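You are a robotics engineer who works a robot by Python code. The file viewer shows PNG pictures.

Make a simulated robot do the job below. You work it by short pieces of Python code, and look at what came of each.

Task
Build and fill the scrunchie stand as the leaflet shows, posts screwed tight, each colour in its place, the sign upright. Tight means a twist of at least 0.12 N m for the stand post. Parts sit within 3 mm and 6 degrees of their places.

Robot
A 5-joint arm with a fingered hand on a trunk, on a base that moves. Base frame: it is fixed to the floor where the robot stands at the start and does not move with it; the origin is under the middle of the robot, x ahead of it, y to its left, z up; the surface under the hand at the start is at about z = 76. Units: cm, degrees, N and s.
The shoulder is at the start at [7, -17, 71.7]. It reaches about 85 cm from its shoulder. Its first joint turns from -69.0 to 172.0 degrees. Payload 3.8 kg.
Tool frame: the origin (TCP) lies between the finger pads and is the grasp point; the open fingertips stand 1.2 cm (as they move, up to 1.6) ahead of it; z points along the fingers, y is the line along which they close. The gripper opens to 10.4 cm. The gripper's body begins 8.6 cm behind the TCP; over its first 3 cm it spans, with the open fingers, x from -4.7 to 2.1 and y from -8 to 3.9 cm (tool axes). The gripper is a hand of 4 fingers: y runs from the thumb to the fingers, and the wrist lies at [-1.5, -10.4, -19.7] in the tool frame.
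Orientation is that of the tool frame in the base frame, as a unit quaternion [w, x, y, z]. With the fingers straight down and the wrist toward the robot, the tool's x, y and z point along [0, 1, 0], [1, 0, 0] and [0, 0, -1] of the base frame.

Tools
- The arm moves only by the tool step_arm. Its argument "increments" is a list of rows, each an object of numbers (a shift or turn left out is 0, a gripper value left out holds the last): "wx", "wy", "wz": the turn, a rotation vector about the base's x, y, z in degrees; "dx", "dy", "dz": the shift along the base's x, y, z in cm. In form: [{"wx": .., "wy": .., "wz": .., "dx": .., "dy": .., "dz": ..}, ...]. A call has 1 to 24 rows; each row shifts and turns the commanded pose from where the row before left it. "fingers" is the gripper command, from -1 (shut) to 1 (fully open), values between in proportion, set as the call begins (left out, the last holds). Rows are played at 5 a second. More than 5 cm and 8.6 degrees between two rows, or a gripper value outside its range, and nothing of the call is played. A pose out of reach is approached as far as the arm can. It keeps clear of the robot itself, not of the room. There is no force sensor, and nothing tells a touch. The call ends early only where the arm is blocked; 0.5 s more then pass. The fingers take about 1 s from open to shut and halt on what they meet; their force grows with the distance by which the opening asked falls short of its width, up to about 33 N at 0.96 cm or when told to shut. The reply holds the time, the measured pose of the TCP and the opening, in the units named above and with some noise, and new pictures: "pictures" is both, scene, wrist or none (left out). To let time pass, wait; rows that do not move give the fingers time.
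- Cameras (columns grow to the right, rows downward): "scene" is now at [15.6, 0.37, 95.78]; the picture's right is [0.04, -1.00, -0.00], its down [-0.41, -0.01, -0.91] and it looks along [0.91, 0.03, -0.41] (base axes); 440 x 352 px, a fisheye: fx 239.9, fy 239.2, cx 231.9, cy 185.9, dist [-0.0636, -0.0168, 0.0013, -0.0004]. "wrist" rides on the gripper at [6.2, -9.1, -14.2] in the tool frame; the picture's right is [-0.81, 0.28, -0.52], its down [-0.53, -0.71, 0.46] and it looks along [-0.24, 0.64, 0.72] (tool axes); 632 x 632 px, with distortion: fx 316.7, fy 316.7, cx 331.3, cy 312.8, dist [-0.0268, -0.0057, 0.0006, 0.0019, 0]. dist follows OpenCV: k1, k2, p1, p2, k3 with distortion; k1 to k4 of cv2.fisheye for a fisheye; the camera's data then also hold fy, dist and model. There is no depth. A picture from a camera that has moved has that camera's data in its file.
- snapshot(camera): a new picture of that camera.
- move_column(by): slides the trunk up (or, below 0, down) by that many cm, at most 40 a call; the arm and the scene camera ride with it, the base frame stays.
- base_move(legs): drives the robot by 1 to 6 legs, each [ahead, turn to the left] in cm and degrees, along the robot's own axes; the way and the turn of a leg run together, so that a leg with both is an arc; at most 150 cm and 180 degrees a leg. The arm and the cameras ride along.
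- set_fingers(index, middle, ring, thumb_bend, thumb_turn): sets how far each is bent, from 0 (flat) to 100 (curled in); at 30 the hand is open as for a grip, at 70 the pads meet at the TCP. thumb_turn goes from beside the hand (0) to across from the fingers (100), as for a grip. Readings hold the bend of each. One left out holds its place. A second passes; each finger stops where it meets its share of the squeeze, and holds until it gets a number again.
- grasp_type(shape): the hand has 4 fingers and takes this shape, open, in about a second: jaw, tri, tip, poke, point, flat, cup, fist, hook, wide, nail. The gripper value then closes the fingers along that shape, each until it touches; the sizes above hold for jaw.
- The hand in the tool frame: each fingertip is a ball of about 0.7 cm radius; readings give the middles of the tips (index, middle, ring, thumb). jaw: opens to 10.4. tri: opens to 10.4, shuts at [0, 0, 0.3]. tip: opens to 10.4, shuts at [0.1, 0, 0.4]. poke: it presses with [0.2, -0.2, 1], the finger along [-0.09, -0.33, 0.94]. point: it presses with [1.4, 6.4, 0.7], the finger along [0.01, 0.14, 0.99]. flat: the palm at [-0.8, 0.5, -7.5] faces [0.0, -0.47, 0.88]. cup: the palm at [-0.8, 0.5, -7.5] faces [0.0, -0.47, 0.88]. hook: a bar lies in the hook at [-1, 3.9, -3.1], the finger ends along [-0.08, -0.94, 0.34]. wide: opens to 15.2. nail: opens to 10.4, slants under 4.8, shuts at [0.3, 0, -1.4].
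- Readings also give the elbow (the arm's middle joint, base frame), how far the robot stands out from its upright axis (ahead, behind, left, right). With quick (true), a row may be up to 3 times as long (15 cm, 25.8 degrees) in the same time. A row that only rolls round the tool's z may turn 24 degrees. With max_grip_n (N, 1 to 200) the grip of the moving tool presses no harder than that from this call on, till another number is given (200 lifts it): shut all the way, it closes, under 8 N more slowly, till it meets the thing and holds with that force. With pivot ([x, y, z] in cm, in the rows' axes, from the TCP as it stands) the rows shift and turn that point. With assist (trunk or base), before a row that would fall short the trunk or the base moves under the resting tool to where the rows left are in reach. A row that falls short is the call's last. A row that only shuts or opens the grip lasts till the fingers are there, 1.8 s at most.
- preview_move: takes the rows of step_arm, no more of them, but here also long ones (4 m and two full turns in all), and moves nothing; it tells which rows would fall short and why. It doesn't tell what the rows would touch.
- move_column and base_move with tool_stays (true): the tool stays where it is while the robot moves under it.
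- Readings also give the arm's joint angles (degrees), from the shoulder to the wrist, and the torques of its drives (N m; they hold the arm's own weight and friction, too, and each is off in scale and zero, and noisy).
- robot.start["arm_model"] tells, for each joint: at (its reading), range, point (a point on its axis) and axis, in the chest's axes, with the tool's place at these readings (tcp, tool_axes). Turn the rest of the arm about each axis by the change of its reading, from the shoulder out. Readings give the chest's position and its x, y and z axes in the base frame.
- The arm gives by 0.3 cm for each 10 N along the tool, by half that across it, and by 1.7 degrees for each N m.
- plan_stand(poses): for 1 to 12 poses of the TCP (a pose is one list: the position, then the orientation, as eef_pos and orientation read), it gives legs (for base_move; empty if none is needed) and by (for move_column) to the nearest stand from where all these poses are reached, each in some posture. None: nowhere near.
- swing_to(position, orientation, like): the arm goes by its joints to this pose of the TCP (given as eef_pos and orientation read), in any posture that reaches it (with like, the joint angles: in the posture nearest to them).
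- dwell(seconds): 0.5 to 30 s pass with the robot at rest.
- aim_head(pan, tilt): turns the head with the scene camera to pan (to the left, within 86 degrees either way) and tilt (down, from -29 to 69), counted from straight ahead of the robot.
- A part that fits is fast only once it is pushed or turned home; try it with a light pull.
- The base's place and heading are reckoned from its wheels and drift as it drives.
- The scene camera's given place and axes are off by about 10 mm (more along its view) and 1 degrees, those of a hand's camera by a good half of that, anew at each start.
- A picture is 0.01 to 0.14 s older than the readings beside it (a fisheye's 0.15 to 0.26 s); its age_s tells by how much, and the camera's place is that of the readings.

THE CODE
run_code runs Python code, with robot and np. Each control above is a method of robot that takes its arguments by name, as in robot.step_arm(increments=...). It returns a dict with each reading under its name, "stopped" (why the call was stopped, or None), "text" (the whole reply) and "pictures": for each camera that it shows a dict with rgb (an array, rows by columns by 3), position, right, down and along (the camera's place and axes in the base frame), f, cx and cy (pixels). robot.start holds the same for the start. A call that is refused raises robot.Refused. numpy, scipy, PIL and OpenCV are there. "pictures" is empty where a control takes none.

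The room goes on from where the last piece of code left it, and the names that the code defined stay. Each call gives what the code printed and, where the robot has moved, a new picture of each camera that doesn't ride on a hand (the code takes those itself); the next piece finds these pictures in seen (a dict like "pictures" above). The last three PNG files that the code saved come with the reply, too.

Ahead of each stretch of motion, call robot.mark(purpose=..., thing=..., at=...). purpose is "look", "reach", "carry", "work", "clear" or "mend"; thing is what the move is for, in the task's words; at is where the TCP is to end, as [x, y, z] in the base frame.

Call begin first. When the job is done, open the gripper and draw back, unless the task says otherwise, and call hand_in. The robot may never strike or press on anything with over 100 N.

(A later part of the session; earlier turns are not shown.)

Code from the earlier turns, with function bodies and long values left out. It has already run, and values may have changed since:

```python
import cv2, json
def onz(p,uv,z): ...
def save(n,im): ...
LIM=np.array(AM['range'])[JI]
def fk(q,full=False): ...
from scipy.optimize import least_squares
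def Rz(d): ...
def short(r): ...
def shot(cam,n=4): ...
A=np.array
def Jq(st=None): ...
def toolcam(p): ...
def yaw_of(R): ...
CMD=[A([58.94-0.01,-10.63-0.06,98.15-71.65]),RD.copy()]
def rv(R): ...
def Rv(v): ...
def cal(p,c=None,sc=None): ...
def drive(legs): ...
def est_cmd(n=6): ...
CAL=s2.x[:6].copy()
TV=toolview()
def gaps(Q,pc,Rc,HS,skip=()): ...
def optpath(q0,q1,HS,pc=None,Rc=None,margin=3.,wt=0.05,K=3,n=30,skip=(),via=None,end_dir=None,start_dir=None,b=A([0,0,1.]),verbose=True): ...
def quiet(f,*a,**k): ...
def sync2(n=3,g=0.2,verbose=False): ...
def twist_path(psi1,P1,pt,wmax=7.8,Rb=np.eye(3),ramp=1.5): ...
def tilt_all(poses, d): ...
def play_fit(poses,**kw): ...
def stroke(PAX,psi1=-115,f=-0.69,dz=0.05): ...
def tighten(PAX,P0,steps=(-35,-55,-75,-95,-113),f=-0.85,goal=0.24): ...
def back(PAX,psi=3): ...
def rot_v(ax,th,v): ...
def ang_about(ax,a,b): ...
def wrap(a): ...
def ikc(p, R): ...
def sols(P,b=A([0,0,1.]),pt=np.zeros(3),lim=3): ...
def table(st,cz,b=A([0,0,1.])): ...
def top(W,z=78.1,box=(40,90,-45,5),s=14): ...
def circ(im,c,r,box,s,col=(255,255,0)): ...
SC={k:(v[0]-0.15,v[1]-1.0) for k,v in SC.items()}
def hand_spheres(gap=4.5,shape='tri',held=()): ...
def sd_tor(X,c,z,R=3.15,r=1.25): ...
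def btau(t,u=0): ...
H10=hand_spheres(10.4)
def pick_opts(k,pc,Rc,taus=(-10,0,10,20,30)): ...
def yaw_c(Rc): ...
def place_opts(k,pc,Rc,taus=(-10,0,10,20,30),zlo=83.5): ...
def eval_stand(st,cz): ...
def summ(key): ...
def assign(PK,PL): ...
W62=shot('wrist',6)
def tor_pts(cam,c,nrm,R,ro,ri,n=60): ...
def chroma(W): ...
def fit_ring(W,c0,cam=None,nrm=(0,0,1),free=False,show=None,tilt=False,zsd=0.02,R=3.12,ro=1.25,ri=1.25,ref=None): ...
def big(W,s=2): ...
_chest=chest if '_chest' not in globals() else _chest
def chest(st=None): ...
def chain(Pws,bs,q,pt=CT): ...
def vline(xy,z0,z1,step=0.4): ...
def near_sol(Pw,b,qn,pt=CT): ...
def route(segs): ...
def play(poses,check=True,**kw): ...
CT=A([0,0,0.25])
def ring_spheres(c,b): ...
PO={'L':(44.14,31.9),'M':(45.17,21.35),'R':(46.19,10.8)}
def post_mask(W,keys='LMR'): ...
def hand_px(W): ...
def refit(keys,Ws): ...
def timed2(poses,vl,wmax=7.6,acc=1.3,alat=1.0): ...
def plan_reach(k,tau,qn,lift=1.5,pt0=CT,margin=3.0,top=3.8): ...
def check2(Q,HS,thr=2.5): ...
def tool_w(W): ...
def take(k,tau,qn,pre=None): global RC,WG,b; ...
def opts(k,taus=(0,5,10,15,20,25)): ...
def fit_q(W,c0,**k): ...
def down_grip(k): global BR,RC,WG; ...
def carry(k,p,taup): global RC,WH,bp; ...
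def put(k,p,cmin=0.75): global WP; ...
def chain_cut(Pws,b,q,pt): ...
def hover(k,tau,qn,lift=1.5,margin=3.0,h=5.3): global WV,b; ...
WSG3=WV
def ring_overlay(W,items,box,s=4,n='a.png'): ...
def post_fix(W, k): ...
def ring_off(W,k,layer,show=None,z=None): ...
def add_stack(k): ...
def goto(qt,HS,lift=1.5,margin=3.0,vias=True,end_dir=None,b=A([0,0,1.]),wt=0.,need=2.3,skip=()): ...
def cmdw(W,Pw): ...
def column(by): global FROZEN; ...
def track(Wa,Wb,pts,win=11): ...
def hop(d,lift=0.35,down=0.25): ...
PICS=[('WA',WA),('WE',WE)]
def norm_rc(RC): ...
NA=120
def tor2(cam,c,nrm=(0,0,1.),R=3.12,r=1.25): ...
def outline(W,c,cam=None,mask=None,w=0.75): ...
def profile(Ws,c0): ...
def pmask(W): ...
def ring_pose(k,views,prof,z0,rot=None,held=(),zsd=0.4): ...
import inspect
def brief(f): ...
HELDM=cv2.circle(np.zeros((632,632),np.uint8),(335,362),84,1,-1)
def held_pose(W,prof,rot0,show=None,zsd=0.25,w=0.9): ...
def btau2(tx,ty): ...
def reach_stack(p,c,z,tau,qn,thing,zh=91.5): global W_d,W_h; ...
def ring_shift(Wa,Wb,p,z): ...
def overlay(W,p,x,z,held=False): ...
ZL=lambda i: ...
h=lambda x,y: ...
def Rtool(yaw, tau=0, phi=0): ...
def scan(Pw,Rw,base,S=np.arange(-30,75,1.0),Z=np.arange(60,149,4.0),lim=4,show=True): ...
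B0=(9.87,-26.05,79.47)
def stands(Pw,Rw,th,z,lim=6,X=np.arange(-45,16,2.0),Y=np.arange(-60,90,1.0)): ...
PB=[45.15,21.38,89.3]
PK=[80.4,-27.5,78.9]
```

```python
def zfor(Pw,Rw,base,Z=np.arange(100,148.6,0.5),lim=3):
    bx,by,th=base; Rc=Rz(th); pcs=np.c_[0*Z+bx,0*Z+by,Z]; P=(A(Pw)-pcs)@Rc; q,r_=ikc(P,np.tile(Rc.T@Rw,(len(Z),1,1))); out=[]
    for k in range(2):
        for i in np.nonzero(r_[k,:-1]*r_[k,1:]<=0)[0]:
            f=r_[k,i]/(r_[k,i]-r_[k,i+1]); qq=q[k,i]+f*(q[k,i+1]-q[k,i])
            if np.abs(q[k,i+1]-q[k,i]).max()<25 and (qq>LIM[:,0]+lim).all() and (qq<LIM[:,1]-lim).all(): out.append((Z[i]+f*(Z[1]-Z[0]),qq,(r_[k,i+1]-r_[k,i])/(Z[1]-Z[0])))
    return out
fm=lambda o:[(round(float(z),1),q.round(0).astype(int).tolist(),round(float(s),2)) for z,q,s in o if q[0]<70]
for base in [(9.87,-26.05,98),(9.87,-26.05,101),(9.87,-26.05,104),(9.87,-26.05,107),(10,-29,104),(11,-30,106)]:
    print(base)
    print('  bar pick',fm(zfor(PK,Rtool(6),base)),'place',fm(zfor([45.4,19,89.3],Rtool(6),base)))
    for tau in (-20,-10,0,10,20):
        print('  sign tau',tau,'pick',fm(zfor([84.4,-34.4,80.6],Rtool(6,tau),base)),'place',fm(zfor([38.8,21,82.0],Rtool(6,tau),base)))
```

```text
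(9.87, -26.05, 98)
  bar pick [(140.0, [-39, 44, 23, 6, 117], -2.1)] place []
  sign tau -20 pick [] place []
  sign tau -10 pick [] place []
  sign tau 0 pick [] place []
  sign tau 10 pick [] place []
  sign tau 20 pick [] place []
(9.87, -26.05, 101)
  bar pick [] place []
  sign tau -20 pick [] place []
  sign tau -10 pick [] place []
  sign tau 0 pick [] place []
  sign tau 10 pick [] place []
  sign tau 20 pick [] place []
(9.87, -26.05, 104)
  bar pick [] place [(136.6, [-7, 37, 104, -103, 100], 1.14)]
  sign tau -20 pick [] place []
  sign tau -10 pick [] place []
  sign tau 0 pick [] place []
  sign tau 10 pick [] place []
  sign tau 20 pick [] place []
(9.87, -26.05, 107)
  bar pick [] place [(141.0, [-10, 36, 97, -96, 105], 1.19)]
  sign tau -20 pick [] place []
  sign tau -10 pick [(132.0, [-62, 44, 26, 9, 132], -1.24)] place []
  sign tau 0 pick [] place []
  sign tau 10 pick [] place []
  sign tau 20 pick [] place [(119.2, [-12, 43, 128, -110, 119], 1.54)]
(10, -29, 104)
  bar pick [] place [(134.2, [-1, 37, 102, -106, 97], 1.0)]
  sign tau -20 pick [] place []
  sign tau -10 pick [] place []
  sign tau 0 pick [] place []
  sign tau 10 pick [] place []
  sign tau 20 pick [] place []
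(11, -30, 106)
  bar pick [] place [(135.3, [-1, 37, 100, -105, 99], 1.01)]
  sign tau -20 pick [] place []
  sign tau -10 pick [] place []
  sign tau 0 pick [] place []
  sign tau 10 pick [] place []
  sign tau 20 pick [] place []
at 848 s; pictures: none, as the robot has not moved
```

```python
PK=[80.1,-27.9,79.0]; PL=[45.0,18.5,89.3]
for th in (79.47,85,90,95,100):
    for tau in (0,-4,-9,-14):
        print('th',th,'tau',tau,'pick',fm(zfor(PK,Rtool(6,tau),(9.87,-26.05,th))))
for th in (90,95,98,101,104):
    for tau in (4,0,-5,-10):
        print('th',th,'tau',tau,'place',fm(zfor(PL,Rtool(6,tau),(9.87,-26.05,th))))
```

```text
th 79.47 tau 0 pick []
th 79.47 tau -4 pick []
th 79.47 tau -9 pick []
th 79.47 tau -14 pick []
th 85 tau 0 pick [(134.4, [-57, 60, 62, -15, 129], -0.85)]
th 85 tau -4 pick []
th 85 tau -9 pick []
th 85 tau -14 pick []
th 90 tau 0 pick [(138.0, [-49, 51, 48, -8, 121], -0.55)]
th 90 tau -4 pick []
th 90 tau -9 pick []
th 90 tau -14 pick []
th 95 tau 0 pick [(140.5, [-40, 45, 29, 2, 116], -0.81)]
th 95 tau -4 pick [(136.6, [-57, 52, 51, -11, 128], -0.49)]
th 95 tau -9 pick []
th 95 tau -14 pick []
th 100 tau 0 pick []
th 100 tau -4 pick [(139.1, [-48, 44, 34, -2, 122], -0.58)]
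th 100 tau -9 pick []
th 100 tau -14 pick []
th 90 tau 4 place []
th 90 tau 0 place []
th 90 tau -5 place []
th 90 tau -10 place []
th 95 tau 4 place []
th 95 tau 0 place []
th 95 tau -5 place []
th 95 tau -10 place []
th 98 tau 4 place []
th 98 tau 0 place []
th 98 tau -5 place []
th 98 tau -10 place []
th 101 tau 4 place [(131.8, [-5, 37, 113, -109, 100], 1.15)]
th 101 tau 0 place []
th 101 tau -5 place []
th 101 tau -10 place []
th 104 tau 4 place [(136.5, [-10, 37, 107, -101, 105], 1.24)]
th 104 tau 0 place [(136.3, [-8, 37, 106, -104, 101], 1.16)]
th 104 tau -5 place [(135.3, [-4, 36, 104, -110, 96], 1.06)]
th 104 tau -10 place []
at 848 s; pictures: none, as the robot has not moved
```

```python
for base in [(9.87,-26.05,102),(9.87,-26.05,103),(9.87,-26.05,104),(9.87,-26.05,105),(9.87,-26.05,106),(9.8,-28,104),(9.7,-29,104),(9.8,-28,106)]:
    print(base)
    for tau in (-4,-6,-8,-10):
        print('   tau',tau,'pick',fm(zfor(PK,Rtool(6,tau),base)),'place',fm(zfor(PL,Rtool(6,tau+4),base)))
```

```text
(9.87, -26.05, 102)
   tau -4 pick [(139.5, [-45, 43, 27, 2, 121], -0.98)] place [(132.8, [-4, 37, 110, -110, 97], 1.09)]
   tau -6 pick [(137.5, [-55, 46, 41, -6, 128], -0.47)] place []
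   tau -8 pick [] place []
   tau -10 pick [] place []
(9.87, -26.05, 103)
   tau -4 pick [(139.6, [-44, 42, 23, 4, 121], -1.41)] place [(134.6, [-6, 37, 108, -107, 99], 1.12)]
   tau -6 pick [(137.9, [-53, 44, 37, -4, 127], -0.48)] place [(134.2, [-5, 36, 107, -109, 97], 1.08)]
   tau -8 pick [] place [(133.7, [-3, 36, 107, -112, 95], 1.04)]
   tau -10 pick [] place []
(9.87, -26.05, 104)
   tau -4 pick [] place [(136.3, [-8, 37, 106, -104, 101], 1.16)]
   tau -6 pick [(138.2, [-52, 43, 34, -3, 126], -0.54)] place [(136.0, [-6, 36, 105, -106, 99], 1.12)]
   tau -8 pick [] place [(135.6, [-5, 36, 104, -109, 97], 1.07)]
   tau -10 pick [] place [(135.0, [-3, 36, 104, -111, 95], 1.03)]
(9.87, -26.05, 105)
   tau -4 pick [(139.3, [-43, 40, 17, 8, 121], -1.84)] place [(137.8, [-9, 36, 103, -102, 102], 1.18)]
   tau -6 pick [(138.4, [-51, 42, 31, -1, 125], -0.59)] place [(137.6, [-7, 36, 103, -104, 100], 1.14)]
   tau -8 pick [(135.7, [-62, 46, 46, -9, 133], -0.46)] place [(137.3, [-6, 36, 102, -106, 98], 1.11)]
   tau -10 pick [] place [(136.9, [-5, 36, 101, -108, 96], 1.07)]
(9.87, -26.05, 106)
   tau -4 pick [] place [(139.3, [-10, 36, 101, -99, 104], 1.19)]
   tau -6 pick [(138.5, [-49, 41, 27, 1, 125], -0.83)] place [(139.2, [-9, 36, 100, -101, 102], 1.15)]
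   tau -8 pick [(136.1, [-60, 45, 43, -7, 132], -0.45)] place [(139.0, [-7, 36, 100, -103, 100], 1.13)]
   tau -10 pick [] place [(138.6, [-6, 36, 99, -105, 98], 1.09)]
(9.8, -28, 104)
   tau -4 pick [(138.4, [-51, 44, 34, -2, 127], -0.55)] place [(135.1, [-4, 37, 104, -106, 99], 1.07)]
   tau -6 pick [(135.6, [-62, 48, 48, -10, 134], -0.49)] place [(134.6, [-2, 36, 103, -108, 97], 1.03)]
   tau -8 pick [] place [(134.0, [-1, 36, 103, -110, 94], 0.98)]
   tau -10 pick [] place []
(9.7, -29, 104)
   tau -4 pick [(137.1, [-56, 46, 42, -6, 131], -0.49)] place [(134.4, [-2, 37, 103, -106, 97], 1.03)]
   tau -6 pick [] place [(133.9, [0, 37, 102, -109, 95], 0.98)]
   tau -8 pick [] place [(133.2, [1, 37, 102, -111, 93], 0.93)]
   tau -10 pick [] place []
(9.8, -28, 106)
   tau -4 pick [(138.8, [-48, 42, 27, 2, 126], -0.76)] place [(138.4, [-6, 36, 99, -100, 102], 1.13)]
   tau -6 pick [(136.4, [-59, 45, 42, -7, 133], -0.48)] place [(138.1, [-5, 36, 98, -102, 100], 1.09)]
   tau -8 pick [] place [(137.8, [-4, 36, 98, -104, 98], 1.06)]
   tau -10 pick [] place [(137.3, [-2, 36, 97, -106, 96], 1.02)]
at 848 s; pictures: none, as the robot has not moved
```

```python
def sols_at(Pw,b_,base,z,pt=np.zeros(3)):
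    Rc=Rz(base[2]); return [(wrap(a+base[2]),q,s) for a,q,s in sols(Rc.T@(A(Pw,float)-[base[0],base[1],z]),b_,pt)]
f2=lambda o:[(round(float(a)),q.round(0).astype(int).tolist(),round(float(s),2)) for a,q,s in o]
BS=(9.87,-26.05,105)
for z in (134,138,141):
    print('z',z)
    for nm,P in (('k1',[82.4,-16.4,78.8]),('k2',[82.9,-20.8,78.8]),('k3',[83.4,-25.3,78.8]),('L',[44.05,31.87,91.5]),('M',[45.15,21.38,91.5]),('R',[46.22,10.88,91.5])):
        print('  ',nm,f2(sols_at(P,A([0,0,1.]),BS,z)))
for yaw in (96,-84):
  for tau in (-40,-30,-20,-10,0,10,20,30,40):
    print('sign yaw',yaw,'tau',tau,'pick',fm(zfor([84.4,-34.4,80.6],Rtool(yaw,tau),BS,Z=np.arange(80,148.6,0.5))),'place',fm(zfor([38.8,21,82.0],Rtool(yaw,tau),BS,Z=np.arange(80,148.6,0.5))))
```

```text
z 134
   k1 [(13, [-58, 53, 44, -3, 134], 0.48)]
   k2 [(7, [-58, 51, 40, -1, 137], 0.48)]
   k3 [(4, [-56, 47, 32, 4, 137], 0.45)]
   L [(28, [11, 36, 92, -93, 73], 0.47)]
   M [(141, [-55, 98, 90, 21, 69], 1.25)]
   R []
z 138
   k1 []
   k2 []
   k3 []
   L [(35, [8, 35, 87, -82, 69], 0.47)]
   M [(2, [-2, 36, 100, -106, 102], 0.1)]
   R [(55, [-56, 75, 122, -60, 116], 0.59)]
z 141
   k1 []
   k2 []
   k3 []
   L [(40, [6, 34, 83, -74, 66], 0.47)]
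   M [(22, [-9, 38, 101, -89, 90], 0.21)]
   R [(53, [-46, 59, 117, -60, 100], 0.19), (137, [-60, 82, 94, 15, 55], 1.2)]
sign yaw 96 tau -40 pick [] place [(109.5, [-5, 47, 140, -106, 12], 1.66)]
sign yaw 96 tau -30 pick [] place [(120.7, [-17, 44, 128, -83, 23], 1.35)]
sign yaw 96 tau -20 pick [] place [(133.5, [-19, 35, 107, -57, 23], 0.68)]
sign yaw 96 tau -10 pick [] place [(122.2, [-59, 111, 123, -47, 113], 2.83)]
sign yaw 96 tau 0 pick [] place [(123.3, [-54, 100, 118, -33, 107], 7.33)]
sign yaw 96 tau 10 pick [] place []
sign yaw 96 tau 20 pick [] place []
sign yaw 96 tau 30 pick [] place [(123.6, [-48, 85, 98, 9, 111], -13.91)]
sign yaw 96 tau 40 pick [] place []
sign yaw -84 tau -40 pick [] place []
sign yaw -84 tau -30 pick [] place []
sign yaw -84 tau -20 pick [] place []
sign yaw -84 tau -10 pick [] place []
sign yaw -84 tau 0 pick [] place []
sign yaw -84 tau 10 pick [] place []
sign yaw -84 tau 20 pick [] place []
sign yaw -84 tau 30 pick [] place []
sign yaw -84 tau 40 pick [] place []
at 848 s; pictures: none, as the robot has not moved
```

```python
pc,Rc=chest(); p0=pc+Rc@(CMD[0]+CMD[1]@CT); bc=CMD[1].T@A([0,0,-1.])
def resid_turn(Pw,Rw,ths,z=141.5,base=(9.87,-26.05),qn=None):
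    out=[];Q=[]
    for th in ths:
        Rc_=Rz(th); q,r_=ikc((Rc_.T@(A(Pw)-[base[0],base[1],z]))[None],(Rc_.T@Rw)[None]); k=int(np.argmin([np.abs(q[k,0]-qn).max() for k in range(2)])); qn=q[k,0]; out.append(r_[k,0]); Q.append(qn)
    return A(out),A(Q)
for zz in (93.5,):
  for tau in (13,6,0):
    for tgt in (p0[:2],p0[:2]+[4,-7],p0[:2]+[8,-14]):
        q=near_sol([*tgt,zz],btau(tau),Jq()); p,R=fk(q); r_,Q=resid_turn(pc+Rc@p,Rc@R,np.linspace(79.47,105,6),qn=q); print(tau,tgt.round(0),'yaw',round(yaw_of(Rc@R)),r_.round(1),Q[0].round(0),Q[-1].round(0))
```

```text
13 [46. 11.] yaw 38 [-0.  -1.1 -1.5 -0.8  1.1  4.2] [-13.  23. 115. -68.  58.] [-54.  66. 120. -60. 129.]
13 [50.  4.] yaw 30 [-0.   0.6  2.3  5.1  8.7 12.8] [-25.  36. 120. -66.  78.] [-75.  78. 122. -63. 157.]
13 [54. -3.] yaw 77 [ 0. nan nan nan nan nan] [-54.  77. 107.  -7.  87.] [-106.   90.  102.  -24.  126.]
6 [46. 11.] yaw 45 [ 0.  -1.9 -3.1 -3.3 -2.1  0.6] [-10.  21. 114. -72.  46.] [-52.  67. 120. -61. 119.]
6 [50.  4.] yaw 35 [-0.  -0.8 -0.5  1.   3.9  7.8] [-22.  33. 120. -71.  67.] [-75.  82. 122. -64. 153.]
6 [54. -3.] yaw 24 [-0.   0.8  2.9  6.1  nan  nan] [-36.  48. 122. -70.  92.] [-93.  90. 122. -68. 178.]
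0 [46. 11.] yaw 54 [ 0.  -2.1 -3.7 -4.2 -3.4 -0.8] [ -9.  21. 114. -73.  35.] [-50.  67. 120. -61. 108.]
0 [50.  4.] yaw 42 [-0.  -1.3 -1.5 -0.5  2.   6.1] [-20.  32. 120. -73.  56.] [-75.  84. 123. -65. 145.]
0 [54. -3.] yaw 27 [-0.  -0.9 -0.5  1.2  nan  nan] [-32.  45. 122. -75.  82.] [-90.  90. 122. -69. 170.]
at 848 s; pictures: none, as the robot has not moved
```

```python
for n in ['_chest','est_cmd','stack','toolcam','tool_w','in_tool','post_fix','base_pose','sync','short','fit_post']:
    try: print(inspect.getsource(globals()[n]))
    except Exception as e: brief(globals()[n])
print(CAL, TV)
```

```text
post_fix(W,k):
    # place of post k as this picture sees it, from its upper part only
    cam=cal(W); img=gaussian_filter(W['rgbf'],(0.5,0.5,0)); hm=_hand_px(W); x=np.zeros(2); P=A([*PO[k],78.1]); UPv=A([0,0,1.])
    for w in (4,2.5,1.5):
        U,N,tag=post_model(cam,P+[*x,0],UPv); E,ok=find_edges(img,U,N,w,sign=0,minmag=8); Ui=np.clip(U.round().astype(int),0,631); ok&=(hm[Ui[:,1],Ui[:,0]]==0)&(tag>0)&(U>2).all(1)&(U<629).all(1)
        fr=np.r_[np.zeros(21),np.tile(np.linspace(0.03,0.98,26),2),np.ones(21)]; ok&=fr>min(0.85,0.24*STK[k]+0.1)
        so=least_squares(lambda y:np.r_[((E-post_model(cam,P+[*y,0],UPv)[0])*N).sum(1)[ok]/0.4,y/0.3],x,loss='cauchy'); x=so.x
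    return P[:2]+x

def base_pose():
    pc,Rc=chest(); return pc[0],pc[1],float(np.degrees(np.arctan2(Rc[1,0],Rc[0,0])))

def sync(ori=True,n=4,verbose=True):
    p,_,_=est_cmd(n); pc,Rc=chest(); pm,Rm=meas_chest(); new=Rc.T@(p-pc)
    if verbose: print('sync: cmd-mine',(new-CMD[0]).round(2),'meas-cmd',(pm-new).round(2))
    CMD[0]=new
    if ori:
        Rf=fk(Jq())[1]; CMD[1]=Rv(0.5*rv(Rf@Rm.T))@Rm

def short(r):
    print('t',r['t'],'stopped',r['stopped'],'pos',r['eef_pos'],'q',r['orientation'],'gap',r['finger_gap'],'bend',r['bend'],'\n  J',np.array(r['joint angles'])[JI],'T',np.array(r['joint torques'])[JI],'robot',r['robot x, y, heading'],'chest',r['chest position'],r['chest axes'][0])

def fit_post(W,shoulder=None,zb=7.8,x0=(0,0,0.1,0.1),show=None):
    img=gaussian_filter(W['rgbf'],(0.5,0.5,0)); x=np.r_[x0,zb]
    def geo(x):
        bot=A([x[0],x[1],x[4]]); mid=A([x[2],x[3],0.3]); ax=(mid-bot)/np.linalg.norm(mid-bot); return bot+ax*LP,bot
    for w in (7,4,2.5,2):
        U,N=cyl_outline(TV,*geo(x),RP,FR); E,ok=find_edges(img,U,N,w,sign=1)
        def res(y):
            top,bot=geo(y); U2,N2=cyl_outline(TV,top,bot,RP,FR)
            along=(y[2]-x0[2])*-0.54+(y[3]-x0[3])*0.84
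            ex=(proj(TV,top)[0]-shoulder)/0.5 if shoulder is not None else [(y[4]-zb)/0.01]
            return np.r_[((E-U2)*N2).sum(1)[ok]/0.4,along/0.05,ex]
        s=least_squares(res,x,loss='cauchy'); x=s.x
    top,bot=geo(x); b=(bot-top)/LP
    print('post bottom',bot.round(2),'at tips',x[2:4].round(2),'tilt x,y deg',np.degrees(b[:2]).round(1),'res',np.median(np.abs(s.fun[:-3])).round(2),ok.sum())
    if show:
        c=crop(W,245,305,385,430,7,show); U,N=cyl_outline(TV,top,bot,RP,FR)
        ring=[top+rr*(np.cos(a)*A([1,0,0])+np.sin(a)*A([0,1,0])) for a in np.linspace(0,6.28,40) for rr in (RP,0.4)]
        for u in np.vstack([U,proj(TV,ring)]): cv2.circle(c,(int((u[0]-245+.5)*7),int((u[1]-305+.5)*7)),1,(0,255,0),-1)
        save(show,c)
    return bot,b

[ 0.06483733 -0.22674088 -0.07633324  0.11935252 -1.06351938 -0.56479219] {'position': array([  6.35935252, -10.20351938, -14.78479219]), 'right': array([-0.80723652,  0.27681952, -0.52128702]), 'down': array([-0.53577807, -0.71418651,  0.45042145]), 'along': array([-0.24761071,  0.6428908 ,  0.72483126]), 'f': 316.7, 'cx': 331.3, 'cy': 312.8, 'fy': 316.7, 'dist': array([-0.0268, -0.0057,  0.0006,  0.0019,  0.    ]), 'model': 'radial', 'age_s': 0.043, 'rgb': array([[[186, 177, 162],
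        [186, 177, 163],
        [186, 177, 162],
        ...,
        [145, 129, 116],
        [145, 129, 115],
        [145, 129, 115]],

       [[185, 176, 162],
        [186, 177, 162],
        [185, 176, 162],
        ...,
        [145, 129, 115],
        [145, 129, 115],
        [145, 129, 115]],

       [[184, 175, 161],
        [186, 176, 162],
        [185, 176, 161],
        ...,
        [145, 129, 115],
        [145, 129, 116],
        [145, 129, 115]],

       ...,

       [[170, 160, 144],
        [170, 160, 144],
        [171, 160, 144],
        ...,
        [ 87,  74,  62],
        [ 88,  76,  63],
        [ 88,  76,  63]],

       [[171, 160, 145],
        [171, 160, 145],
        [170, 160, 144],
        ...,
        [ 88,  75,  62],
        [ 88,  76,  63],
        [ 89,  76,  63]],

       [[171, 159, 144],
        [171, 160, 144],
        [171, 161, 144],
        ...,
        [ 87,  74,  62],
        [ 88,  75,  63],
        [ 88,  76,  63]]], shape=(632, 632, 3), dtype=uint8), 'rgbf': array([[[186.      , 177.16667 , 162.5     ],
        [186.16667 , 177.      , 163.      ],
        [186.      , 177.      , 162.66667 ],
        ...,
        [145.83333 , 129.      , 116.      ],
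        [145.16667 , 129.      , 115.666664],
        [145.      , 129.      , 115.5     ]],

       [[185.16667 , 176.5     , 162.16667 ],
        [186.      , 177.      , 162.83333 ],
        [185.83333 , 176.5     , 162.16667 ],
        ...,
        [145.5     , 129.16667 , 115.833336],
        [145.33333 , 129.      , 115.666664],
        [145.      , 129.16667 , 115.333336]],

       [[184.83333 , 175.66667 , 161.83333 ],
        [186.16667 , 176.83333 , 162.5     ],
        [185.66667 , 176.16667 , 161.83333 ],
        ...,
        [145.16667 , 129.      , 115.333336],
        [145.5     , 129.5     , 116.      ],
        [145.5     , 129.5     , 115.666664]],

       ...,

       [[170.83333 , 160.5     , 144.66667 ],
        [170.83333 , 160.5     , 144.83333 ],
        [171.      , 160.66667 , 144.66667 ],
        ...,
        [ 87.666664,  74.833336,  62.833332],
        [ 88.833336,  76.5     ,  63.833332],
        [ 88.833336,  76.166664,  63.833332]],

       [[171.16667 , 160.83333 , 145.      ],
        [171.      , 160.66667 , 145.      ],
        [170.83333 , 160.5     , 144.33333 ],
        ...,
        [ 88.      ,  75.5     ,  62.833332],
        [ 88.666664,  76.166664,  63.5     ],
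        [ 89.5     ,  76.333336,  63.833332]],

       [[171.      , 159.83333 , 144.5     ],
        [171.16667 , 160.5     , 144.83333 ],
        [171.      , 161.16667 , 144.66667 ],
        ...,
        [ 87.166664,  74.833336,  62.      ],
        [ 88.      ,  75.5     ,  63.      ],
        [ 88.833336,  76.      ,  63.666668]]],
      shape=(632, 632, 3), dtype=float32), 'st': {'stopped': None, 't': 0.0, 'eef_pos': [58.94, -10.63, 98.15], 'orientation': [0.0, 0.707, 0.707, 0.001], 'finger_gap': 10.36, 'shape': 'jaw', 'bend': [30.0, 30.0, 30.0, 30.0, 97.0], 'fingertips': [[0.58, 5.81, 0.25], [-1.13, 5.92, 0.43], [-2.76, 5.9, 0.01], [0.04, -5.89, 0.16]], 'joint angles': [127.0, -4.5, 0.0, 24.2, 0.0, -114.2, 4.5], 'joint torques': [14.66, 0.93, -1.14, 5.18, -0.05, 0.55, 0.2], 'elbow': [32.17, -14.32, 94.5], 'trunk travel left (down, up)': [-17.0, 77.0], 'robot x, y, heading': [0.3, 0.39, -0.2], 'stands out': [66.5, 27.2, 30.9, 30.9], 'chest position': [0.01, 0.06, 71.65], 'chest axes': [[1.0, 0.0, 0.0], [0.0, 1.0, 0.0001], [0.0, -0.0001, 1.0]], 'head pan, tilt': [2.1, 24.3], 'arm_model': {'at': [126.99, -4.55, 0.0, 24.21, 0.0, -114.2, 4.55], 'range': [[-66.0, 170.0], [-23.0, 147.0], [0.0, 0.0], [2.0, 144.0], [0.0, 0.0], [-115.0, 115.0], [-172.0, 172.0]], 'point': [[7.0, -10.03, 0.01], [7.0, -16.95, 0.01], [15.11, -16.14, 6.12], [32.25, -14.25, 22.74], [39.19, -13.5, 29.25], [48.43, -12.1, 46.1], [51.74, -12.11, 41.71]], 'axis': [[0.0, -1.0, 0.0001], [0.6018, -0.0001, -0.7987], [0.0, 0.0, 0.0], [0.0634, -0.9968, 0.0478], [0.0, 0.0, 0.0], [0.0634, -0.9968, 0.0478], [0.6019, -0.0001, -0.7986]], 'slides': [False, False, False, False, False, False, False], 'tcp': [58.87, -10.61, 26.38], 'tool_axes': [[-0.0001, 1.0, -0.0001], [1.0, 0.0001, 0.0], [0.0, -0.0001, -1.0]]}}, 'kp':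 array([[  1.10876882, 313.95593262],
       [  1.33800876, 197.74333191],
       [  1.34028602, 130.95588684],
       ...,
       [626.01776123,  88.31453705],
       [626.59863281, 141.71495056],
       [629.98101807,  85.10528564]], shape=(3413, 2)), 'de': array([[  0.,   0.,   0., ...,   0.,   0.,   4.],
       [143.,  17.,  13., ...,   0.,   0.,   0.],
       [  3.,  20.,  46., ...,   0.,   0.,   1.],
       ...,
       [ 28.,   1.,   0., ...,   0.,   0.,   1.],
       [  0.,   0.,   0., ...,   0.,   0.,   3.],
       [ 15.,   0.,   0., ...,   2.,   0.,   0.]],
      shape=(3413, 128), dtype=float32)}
at 848 s; pictures: none, as the robot has not moved
```

```python
pc,Rc=chest(); p0=pc+Rc@(CMD[0]+CMD[1]@CT); bc=CMD[1].T@A([0,0,-1.])
up=chain(vline(p0[:2],p0[2],94.3),bc,Jq()); check2(up,H10,1.5)
for th in np.linspace(79.5,105,6):
    g,_,_=gaps(up[-1][None],pc,Rz(th),H10); n=min(g,key=lambda n:g[n].min()); print(round(th),n,g[n].min().round(1))
robot.mark(purpose="clear",thing="green scrunchie",at=[float(p0[0]),float(p0[1]),94.5])
r=play(route([(up,3.2)])); WGu=shot('wrist',4); PICS.append(('Gup',WGu))
save('a.png',np.hstack([overlay(WGu,p,np.zeros(5),85.7) for p in 'RML']))
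robot.mark(purpose="reach",thing="top bar",at=[80.1,-27.9,79.0])
r=drive([[0,25.5]])
```

```text
gaps {'kR': 0.8} zmax 94.6
80 pR 5.7
85 pM 3.7
90 pM 2.7
95 pM 5.8
100 kL 9.5
105 kL 12.1
[-0.16  0.02]
[-0.15  0.1 ]
[-0.12  0.12]
t 852.3 stopped None pos [27.3, 22.74, 94.68] q [-0.111, 0.237, 0.965, 0.028] gap 9.67 bend [30.0, 30.0, 95.0, 35.0, 97.0] 
  J [-12.5  23.  116.5 -70.2  58.7] T [3.43 4.9  7.07 0.52 0.23] robot [9.85, -26.11, 104.4] chest [10.09, -26.16, 141.59] [-0.2518, 0.9678, 0.0003]
base [  9.87 -26.05  79.47]
at 852 s; pictures: scene, a.png
```

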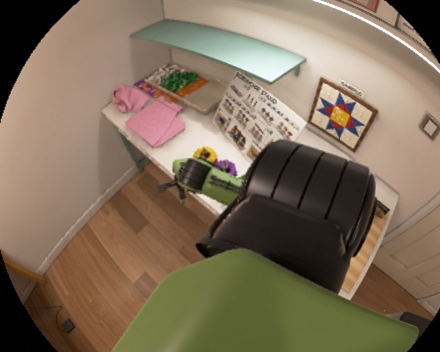

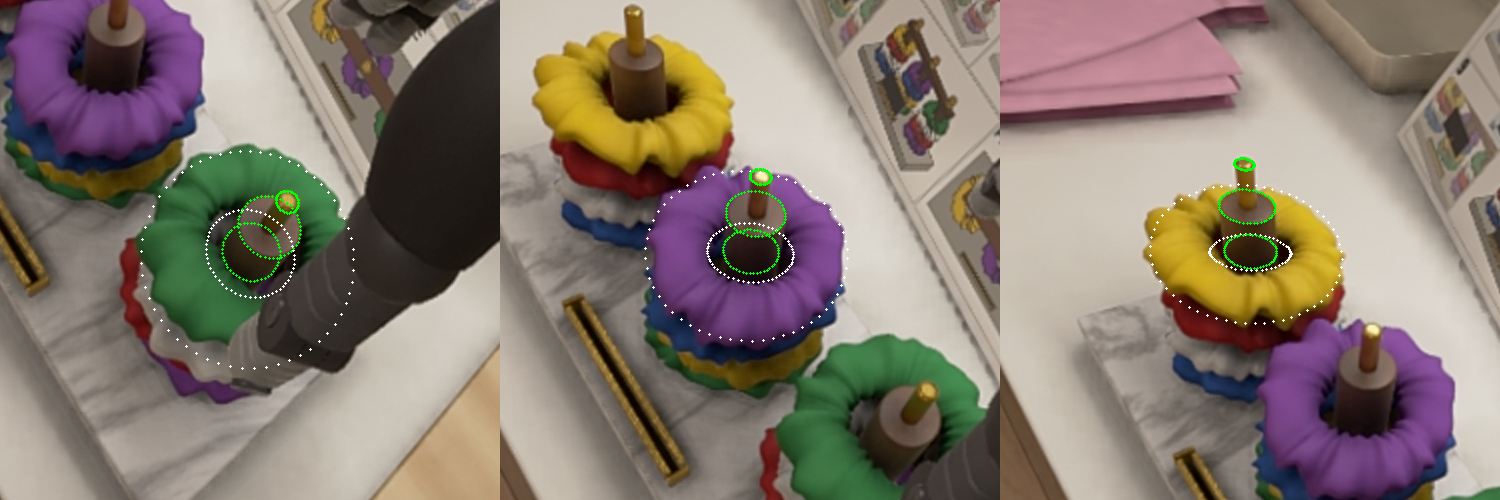

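```python
brief(_chest); brief(est_cmd); brief(tool_w); brief(toolcam)
FROZEN=None; print(chest()); WN=shot('wrist',4); save('a.png',big(WN))
```

```text
chest 

st ST =>st 
A + NULL st 'chest axes' subscr T =>Rc np linalg svd + NULL|self Rc =>u, s =>vt A + NULL st 'chest position' subscr float u, vt @ 
est_cmd 

np random default_rng + NULL|self 1 =>rg =>Xs =>Rs 
range + NULL n =>i 
(0, 0, 0) (0, 0, 179) (179, 0, 0) =>w 
A + NULL i, i 5 * 2 + n % i 7 * 1 + n % 0.5 + n / 0.1 * 0.05 - =>d 
robot preview_move + NULL|self dict + NULL float + NULL d 0 subscr float + NULL d 1 subscr float + NULL d 2 subscr w 0 subscr w 1 subscr w 2 subscr ('dx', 'dy', 'dz', 'wx', 'wy', 'wz') ('increments',) =>r 
Xs append + NULL|self A + NULL r KEY subscr d - Rs append + NULL|self Rv + NULL np radians + NULL|self w 


np vstack + NULL|self Rs R k j =>R range + NULL 4 =>k np hstack + NULL|self np eye + NULL|self 3 range + NULL 4 j =>j, j k bool(==) R np zeros + NULL|self (3, 3) =>j + =>j =>k =>R =>M 
np linalg lstsq + NULL|self M np concatenate + NULL|self Xs X =>X, X ravel + NULL|self =>X None ('rcond',) 0 subscr =>x 
x None 3 slice =>p, x 3 None slice reshape + NULL|self 4 3 =>V Rot align_vectors + NULL|self V A + NULL ST 'fingertips' subscr =>Rr =>_ 
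p Rr as_matrix + NULL|self np abs + NULL|self V A + NULL ST 'fingertips' subscr Rr as_matrix + NULL|self T @ - max + NULL|self 

=>j reraise 

=>j =>k =>R reraise 

=>X reraise 
tool_w 

cal + NULL W =>c A + NULL ('right', 'down', 'along') k =>k, c k subscr =>k T A + NULL ('right', 'down', 'along') k =>k TV k subscr =>k @ =>R, c 'position' subscr R TV 'position' subscr @ - R 

=>k reraise 

=>k reraise 
toolcam 

Rof + NULL p RCT T @ 
(array([ 10.09, -26.16, 141.59]), array([[-2.51794865e-01, -9.67780484e-01,  5.29709003e-04],
       [ 9.67780580e-01, -2.51794989e-01, -1.82216500e-04],
       [ 3.09723646e-04,  4.66760907e-04,  9.99999843e-01]]))
at 855 s; pictures: a.png
```

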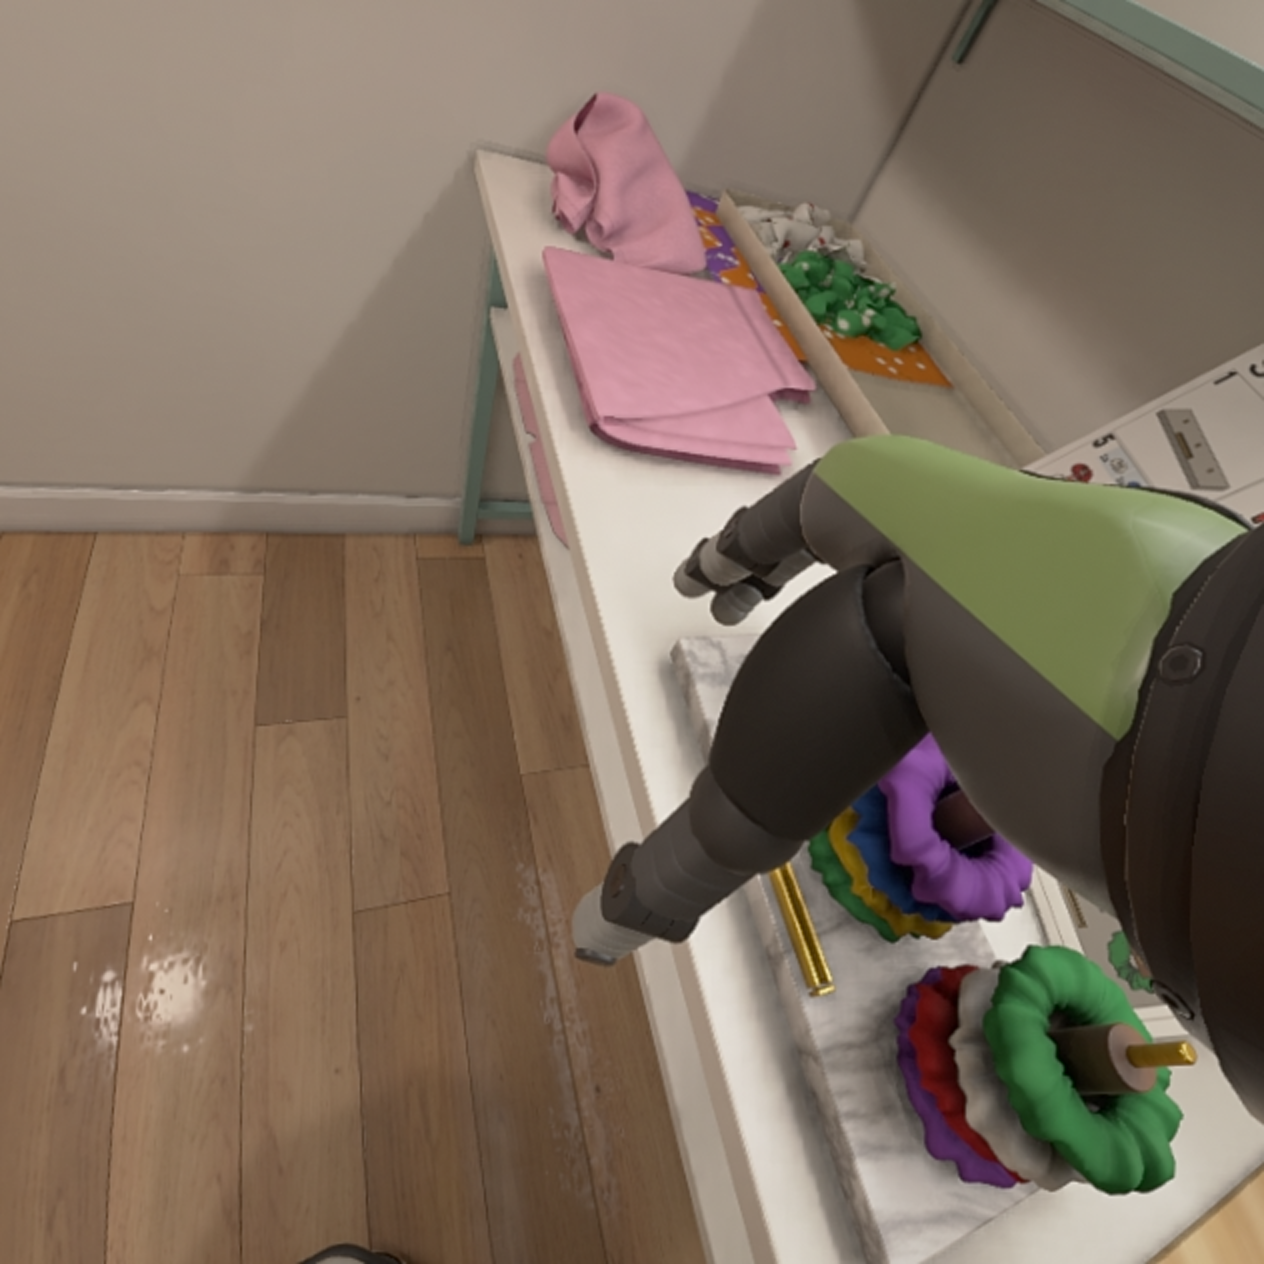

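```python
p,Rr,e=est_cmd(6); Rc_=Rr@CMD[1].T; print(p,e,np.degrees(rv(Rc_)))
th=np.degrees(np.arctan2(Rc_[1,0],Rc_[0,0]))
for t in (th,104.4,104.5,104.58): print(round(t,2),(p-Rz(t)@CMD[0]).round(2))
r=robot.preview_move(increments=[{'dx':0}]); print({k:r[k] for k in r if k not in('text','pictures')})
```

```text
[27.12471336 22.7047228  94.72093816] 0.07961577904639938 [8.19878746e-01 4.47910948e-03 1.04253488e+02]
104.25 [  9.57 -26.02 141.63]
104.4 [  9.7  -26.06 141.63]
104.5 [  9.78 -26.1  141.63]
104.58 [  9.85 -26.12 141.63]
{'stopped': None, 'every row is in reach': '', 'fingertips at the last pose, as now bent (base frame)': [[29.0, 28.3, 94.6], [30.5, 27.5, 94.1], [30.1, 20.4, 99.6], [24.4, 17.5, 94.6]]}
at 858 s; pictures: scene
```

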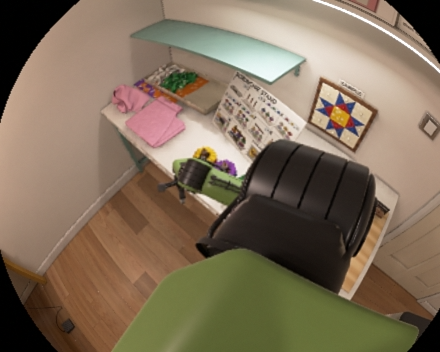

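```python
FROZEN=(A([9.87,-26.1,141.55]),Rz(104.55)); sync2(verbose=True)
X=onz(cal(WN),A([h(1187,1053)]),90.85)[0]; print('R pin',X.round(2))
PO_old=dict(PO); 
PO['R']=tuple(X[:2]); P=post_fix(WN,'R'); print(P.round(2), (P-A(PO_old['R'])).round(2)); PO['R']=tuple(P)
a=overlay(WN,'R',np.zeros(5),85.7); b_=overlay(WN,'R',np.zeros(5),83.5); c_=overlay(WN,'R',np.zeros(5),81.3); save('a.png',np.hstack([a,b_,c_]))
PO['R']=PO_old['R']
```

```text
sync2 dp [-0.    0.04  0.08] dR [ 0.5 -0.6 -0.3]
R pin [46.73 10.67 90.85]
[46.68 10.71] [ 0.46 -0.17]
[-0.01  0.  ]
[-0.01  0.  ]
[-0.01  0.  ]
at 861 s; pictures: scene, a.png
```

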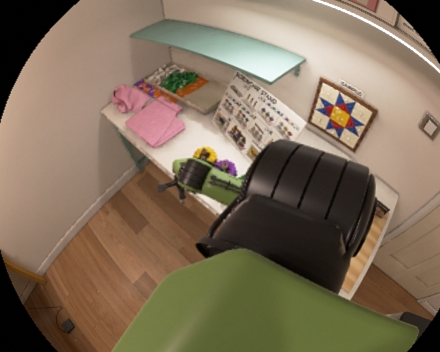

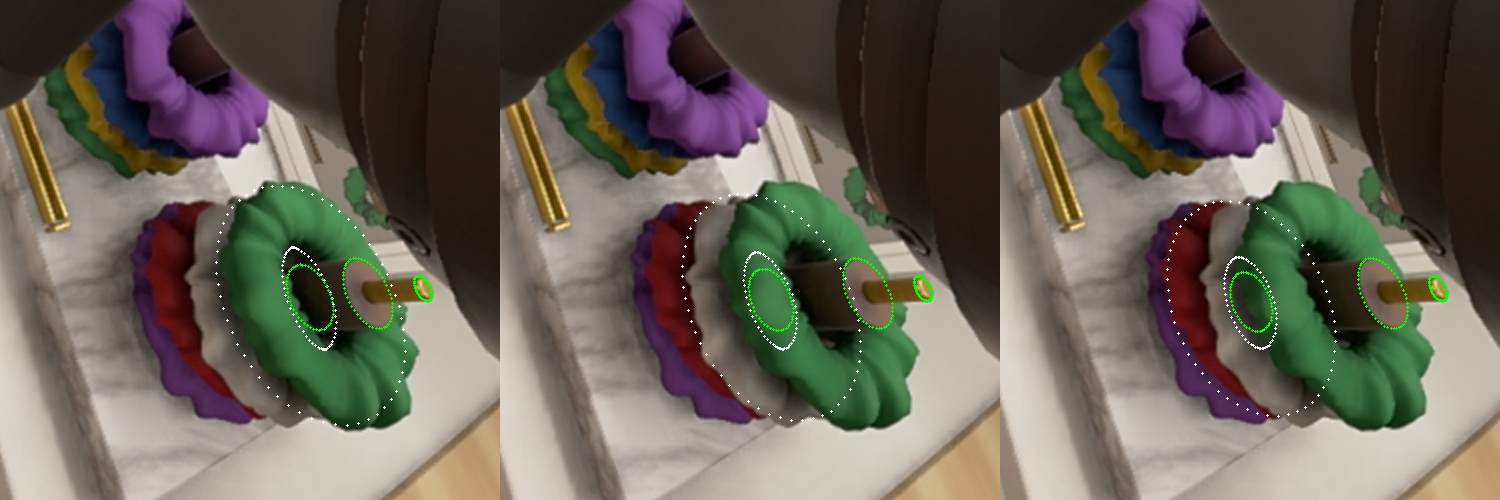

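```python
def ring_multi(k,views,z0,fix=(),held=(),prof=None):
    Dd=[]
    for W in views:
        cam=dict(cal(W)); sv=PO[k]
        for w_,f_ in fix:
            if W is w_: PO[k]=tuple(A(sv)+f_)
        P=quiet(post_fix,W,k); m=pmask(W); PO[k]=sv; d=P-A(PO[k]); cam['position']=cam['position']-[d[0],d[1],0]
        if any(W is h_ for h_ in held): m=m|HELDM
        o=outline(W,[*PO[k],z0],cam,m)
        if o is not None: Dd.append((cam,)+o)
    def res(x):
        out=[]
        for cam,E,ok,e,hz in Dd:
            U,N,S,_,_=tor2(cam,A([*PO[k],z0])+x[:3],[x[3],x[4],1]); rr=np.r_[np.full(NA,x[5]),np.full(NA,x[6])]; out.append((((E-U)*N).sum(1)/S-rr)[ok]/0.18)
        return np.r_[np.concatenate(out)/3,x[2]/0.4,x[3:5]/0.06,x[5:]/0.08]
    so=least_squares(res,np.zeros(7),loss='soft_l1'); x=so.x; sd=np.sqrt(np.diag(np.linalg.inv(so.jac.T@so.jac)))
    print(k,'offset',x[:2].round(2),'z',round(z0+x[2],2),'tilt',np.degrees(x[3:5]).round(1),'r',x[5:].round(2),'sd',sd[:3].round(2),[int(d[2].sum()) for d in Dd]); return x
D=dict(PICS); fx=[(WN,A([0.46,-0.17]))]
ring_multi('R',[D['G1put'],WGu,WN],85.8,fix=fx); ring_multi('R',[WGu,WN],85.8,fix=fx)
ring_multi('M',[D['P2put'],D['Y2hover'],D['Y2put'],D['G1put'],WGu],85.7,held=[D['Y2hover']])
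ring_multi('L',[D['Y2put'],D['G1hover'],D['G1put'],WGu],85.7,held=[D['G1hover']])
```

```text
R offset [0.15 0.07] z 86.02 tilt [5.8 4.1] r [0.02 0.02] sd [0.09 0.05 0.12] [118, 139, 150]
R offset [0.14 0.09] z 86.06 tilt [4.9 5. ] r [-0.    0.03] sd [0.11 0.05 0.14] [139, 150]
M offset [-0.07 -0.06] z 85.84 tilt [ 2.1 -3.8] r [-0.03  0.06] sd [0.04 0.03 0.07] [112, 193, 174, 190, 184]
L offset [ 0.01 -0.07] z 85.77 tilt [ 4.7 -1.6] r [-0.07  0.07] sd [0.05 0.12 0.12] [119, 191, 169, 199]
at 861 s; pictures: none, as the robot has not moved
```

```python
def free_fit(views,c0,zsd=0.4,masks=None):
    Dd=[]
    for W,c in zip(views,c0):
        o=outline(W,c); Dd.append((cal(W),A(c,float))+o)
    def res(x):
        out=[]
        for cam,c,E,ok,e,hz in Dd:
            U,N,S,_,_=tor2(cam,c+x[:3],[x[3],x[4],1]); rr=np.r_[np.full(NA,x[5]),np.full(NA,x[6])]; out.append((((E-U)*N).sum(1)/S-rr)[ok]/0.18)
        return np.r_[np.concatenate(out)/3,x[2]/zsd,x[3:5]/0.06,x[5:]/0.08]
    so=least_squares(res,np.zeros(7),loss='soft_l1'); x=so.x
    print('offset',x[:3].round(2),'tilt',np.degrees(x[3:5]).round(1),'r',x[5:].round(2),[int(d[3].sum()) for d in Dd]); return x
c=[*SC['G1'],77.9]
x=free_fit([D['G1board'],WG,WSG3,W62],[c]*4)
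x=free_fit([D['G1board'],WG,WSG3],[c]*3)
x=free_fit([D['G1board'],WG],[c]*2)
print('rot',yaw_of(tool_w(D['G1put'])[1])-yaw_of(tool_w(WG)[1]))
for k in ('G1hover','G1held'):
    pt,Rt=tool_w(D[k]); free_fit([D[k]],[pt+Rt@A([-0.08,0.02,0.5])],zsd=0.1)
free_fit([D['G1put']],[[*PO['R'],85.9]],zsd=0.1)
save('a.png',np.hstack([cv2.resize(D[k]['rgb'][270:460,230:420],None,fx=4,fy=4,interpolation=cv2.INTER_CUBIC) for k in ('G1held','G1put')]))
```

```text
offset [-0.02  0.11  0.16] tilt [ 2.2 -1.3] r [-0.15 -0.  ] [166, 130, 239, 204]
offset [-0.05  0.06  0.18] tilt [ 1.7 -2. ] r [-0.17  0.02] [166, 130, 239]
offset [-0.1  -0.01  0.35] tilt [6.  0.1] r [-0.03 -0.04] [166, 130]
rot 28.376619835337983
offset [0.04 0.02 0.  ] tilt [2.2 0.4] r [-0.03 -0.04] [130]
offset [ 0.13 -0.02  0.01] tilt [2.  0.1] r [0.01 0.01] [112]
offset [0.11 0.06 0.01] tilt [5.5 0.2] r [0.   0.02] [124]
at 861 s; pictures: a.png
```

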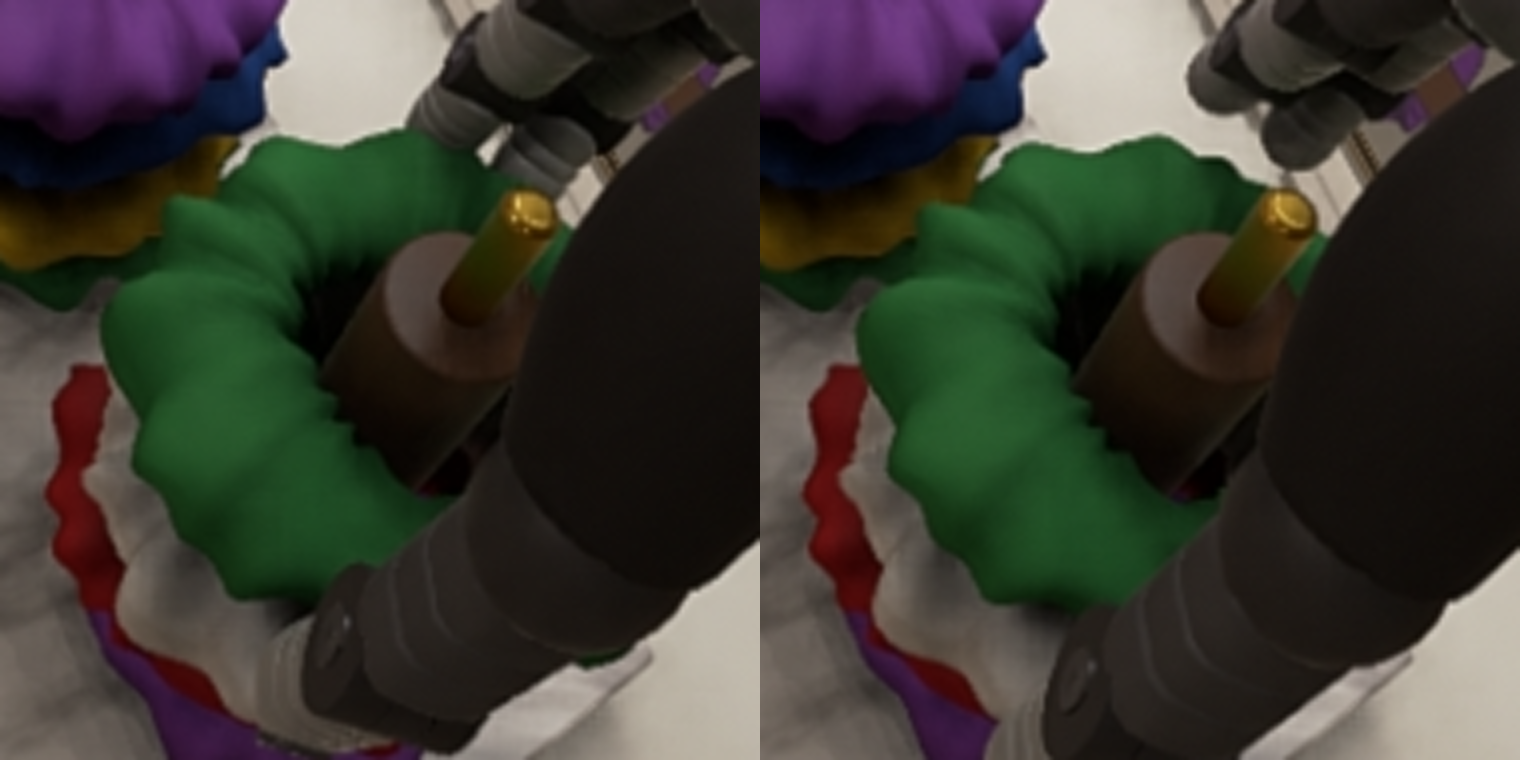

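```python
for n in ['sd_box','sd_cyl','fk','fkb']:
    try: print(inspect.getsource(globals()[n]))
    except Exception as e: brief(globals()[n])
def ik6(Pw,Rw,q0,pt=np.zeros(3),w=(1,1,1),dz=0.):
    # position exact; orientation error (world x,y,z) weighted; dz: chest raised by
    pc,Rc=chest(); pc=pc+[0,0,dz]
    def res(q):
        p,R=fk(q); return np.r_[(pc+Rc@(p+R@pt)-Pw)*100,np.degrees(rv(Rc@R@Rw.T))*w,np.maximum(LIM[:,0]+2-q,0)*20,np.maximum(q-LIM[:,1]+2,0)*20]
    so=least_squares(res,A(q0,float),x_scale=10.); p,R=fk(so.x); return so.x,np.degrees(rv(Rc@R@Rw.T)),np.linalg.norm(so.fun[:3])/100
for P,dz in (([80.3,-27.9,79.0],-3.2),([80.3,-27.9,79.0],-2),([80.3,-27.9,82.2],0),([79,-27.5,84.5],0),([78,-27,85],0),([79,-26,85],0)):
    q,e,ep=ik6(A(P),Rtool(6,-6),[-51,42,31,-1,125],dz=dz); print(P,dz,q.round(0),e.round(1),round(ep,2))
```

```text
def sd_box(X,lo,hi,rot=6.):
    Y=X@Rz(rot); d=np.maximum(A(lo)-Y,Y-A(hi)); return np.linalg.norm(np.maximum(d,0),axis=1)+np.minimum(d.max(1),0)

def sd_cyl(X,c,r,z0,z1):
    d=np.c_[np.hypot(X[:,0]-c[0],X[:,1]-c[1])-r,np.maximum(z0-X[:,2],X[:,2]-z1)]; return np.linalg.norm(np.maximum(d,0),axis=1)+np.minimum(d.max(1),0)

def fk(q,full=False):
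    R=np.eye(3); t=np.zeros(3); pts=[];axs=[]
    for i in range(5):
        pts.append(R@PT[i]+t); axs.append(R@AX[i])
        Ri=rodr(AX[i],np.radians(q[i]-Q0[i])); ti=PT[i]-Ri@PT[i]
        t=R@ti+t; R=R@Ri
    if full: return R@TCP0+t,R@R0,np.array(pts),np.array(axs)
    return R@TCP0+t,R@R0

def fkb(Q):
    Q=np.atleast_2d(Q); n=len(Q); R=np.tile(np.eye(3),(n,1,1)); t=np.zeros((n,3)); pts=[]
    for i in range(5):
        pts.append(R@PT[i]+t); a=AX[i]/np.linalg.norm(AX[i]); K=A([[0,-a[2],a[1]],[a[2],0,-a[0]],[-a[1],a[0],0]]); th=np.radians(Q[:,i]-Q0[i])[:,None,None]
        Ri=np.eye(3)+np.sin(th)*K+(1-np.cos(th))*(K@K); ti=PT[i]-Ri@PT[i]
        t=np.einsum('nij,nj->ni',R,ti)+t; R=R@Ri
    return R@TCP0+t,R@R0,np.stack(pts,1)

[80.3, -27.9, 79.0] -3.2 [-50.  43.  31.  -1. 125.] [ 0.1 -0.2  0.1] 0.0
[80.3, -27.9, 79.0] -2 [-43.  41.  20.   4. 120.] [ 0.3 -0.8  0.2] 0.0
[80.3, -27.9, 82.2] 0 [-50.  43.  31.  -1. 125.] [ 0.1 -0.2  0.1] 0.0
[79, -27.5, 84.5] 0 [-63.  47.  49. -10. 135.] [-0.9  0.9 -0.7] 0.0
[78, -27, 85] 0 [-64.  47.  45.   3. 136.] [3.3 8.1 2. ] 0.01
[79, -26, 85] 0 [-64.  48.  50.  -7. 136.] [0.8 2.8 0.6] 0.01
at 861 s; pictures: none, as the robot has not moved
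```

```python
PO={k:(v[0]+0.35,v[1]-0.15) for k,v in PO_old.items()}
H44=hand_spheres(4.4)
qh,e,ep=ik6(A([80.0,-27.9,83.7]),Rtool(6,-6),[-56,44,40,-5,130]); print(qh.round(0),e.round(1),ep)
pc,Rc=chest()
Qf=optpath(Jq(),qh,hand_spheres(7),wt=0.0,margin=3.5,end_dir=[0.3,0,-1],K=4,n=40,verbose=False); check2(Qf,hand_spheres(7),3.5)
g,p,_=gaps(A(Qf),pc,Rc,H44); print((pc+p@Rc.T)[::10].round(0).tolist()); print(A(Qf)[::11].round(0))
ps=route([(Qf,4.3)]); print(len(ps))
```

```text
[-58.  45.  41.  -5. 131.] [-0.4  0.4 -0.3] 6.319193722454619e-05
  gaps {'sign': 0.5, 'pR': 3.4, 'bar': 2.3, 'kR': 3.4} zmax 94.8
[[27.0, 23.0, 95.0], [32.0, 15.0, 94.0], [37.0, 8.0, 93.0], [42.0, 2.0, 92.0], [48.0, -3.0, 90.0], [55.0, -8.0, 89.0], [62.0, -13.0, 87.0], [69.0, -19.0, 86.0], [75.0, -23.0, 85.0], [79.0, -27.0, 84.0]]
[[-12.  23. 116. -70.  59.]
 [-25.  31. 124. -75.  65.]
 [-37.  39. 128. -80.  71.]
 [-46.  46. 126. -83.  78.]
 [-53.  49. 118. -83.  85.]
 [-57.  50. 107. -79.  92.]
 [-60.  50.  92. -70. 101.]
 [-62.  49.  77. -54. 111.]
 [-62.  47.  60. -33. 121.]
 [-58.  45.  41.  -5. 131.]]
24
at 861 s; pictures: none, as the robot has not moved
```

```python
g,_,_=gaps(A(Qf[:25]),pc,Rc,H10); print({n:round(float(v.min()),1) for n,v in g.items() if v.min()<4})
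robot.mark(purpose="reach",thing="top bar",at=[80.1,-27.9,79.0])
r=play(ps,fingers=-0.146); WB1=shot('wrist',5); short(r); print(r['fingertips'],(A(r['eef_pos'])-pc-Rc@CMD[0]).round(2)); save('a.png',big(WB1))
```

```text
{'pR': 2.4, 'kR': 3.9}
t 866.5 stopped None pos [79.86, -27.79, 83.74] q [0.038, 0.669, 0.741, -0.042] gap 4.29 bend [53.0, 53.0, 95.0, 54.0, 100.0] 
  J [-58.2  44.9  41.6  -5.7 130.8] T [-9.53  7.   -2.4  -0.51  0.2 ] robot [9.85, -26.11, 104.3] chest [10.05, -26.14, 141.59] [-0.2511, 0.9679, 0.0001]
[[0.89, 2.94, 0.4], [-0.89, 2.96, 0.36], [-2.57, -0.66, -5.47], [0.04, -3.07, 0.31]] [-0.14  0.11  0.04]
at 866 s; pictures: scene, a.png
```

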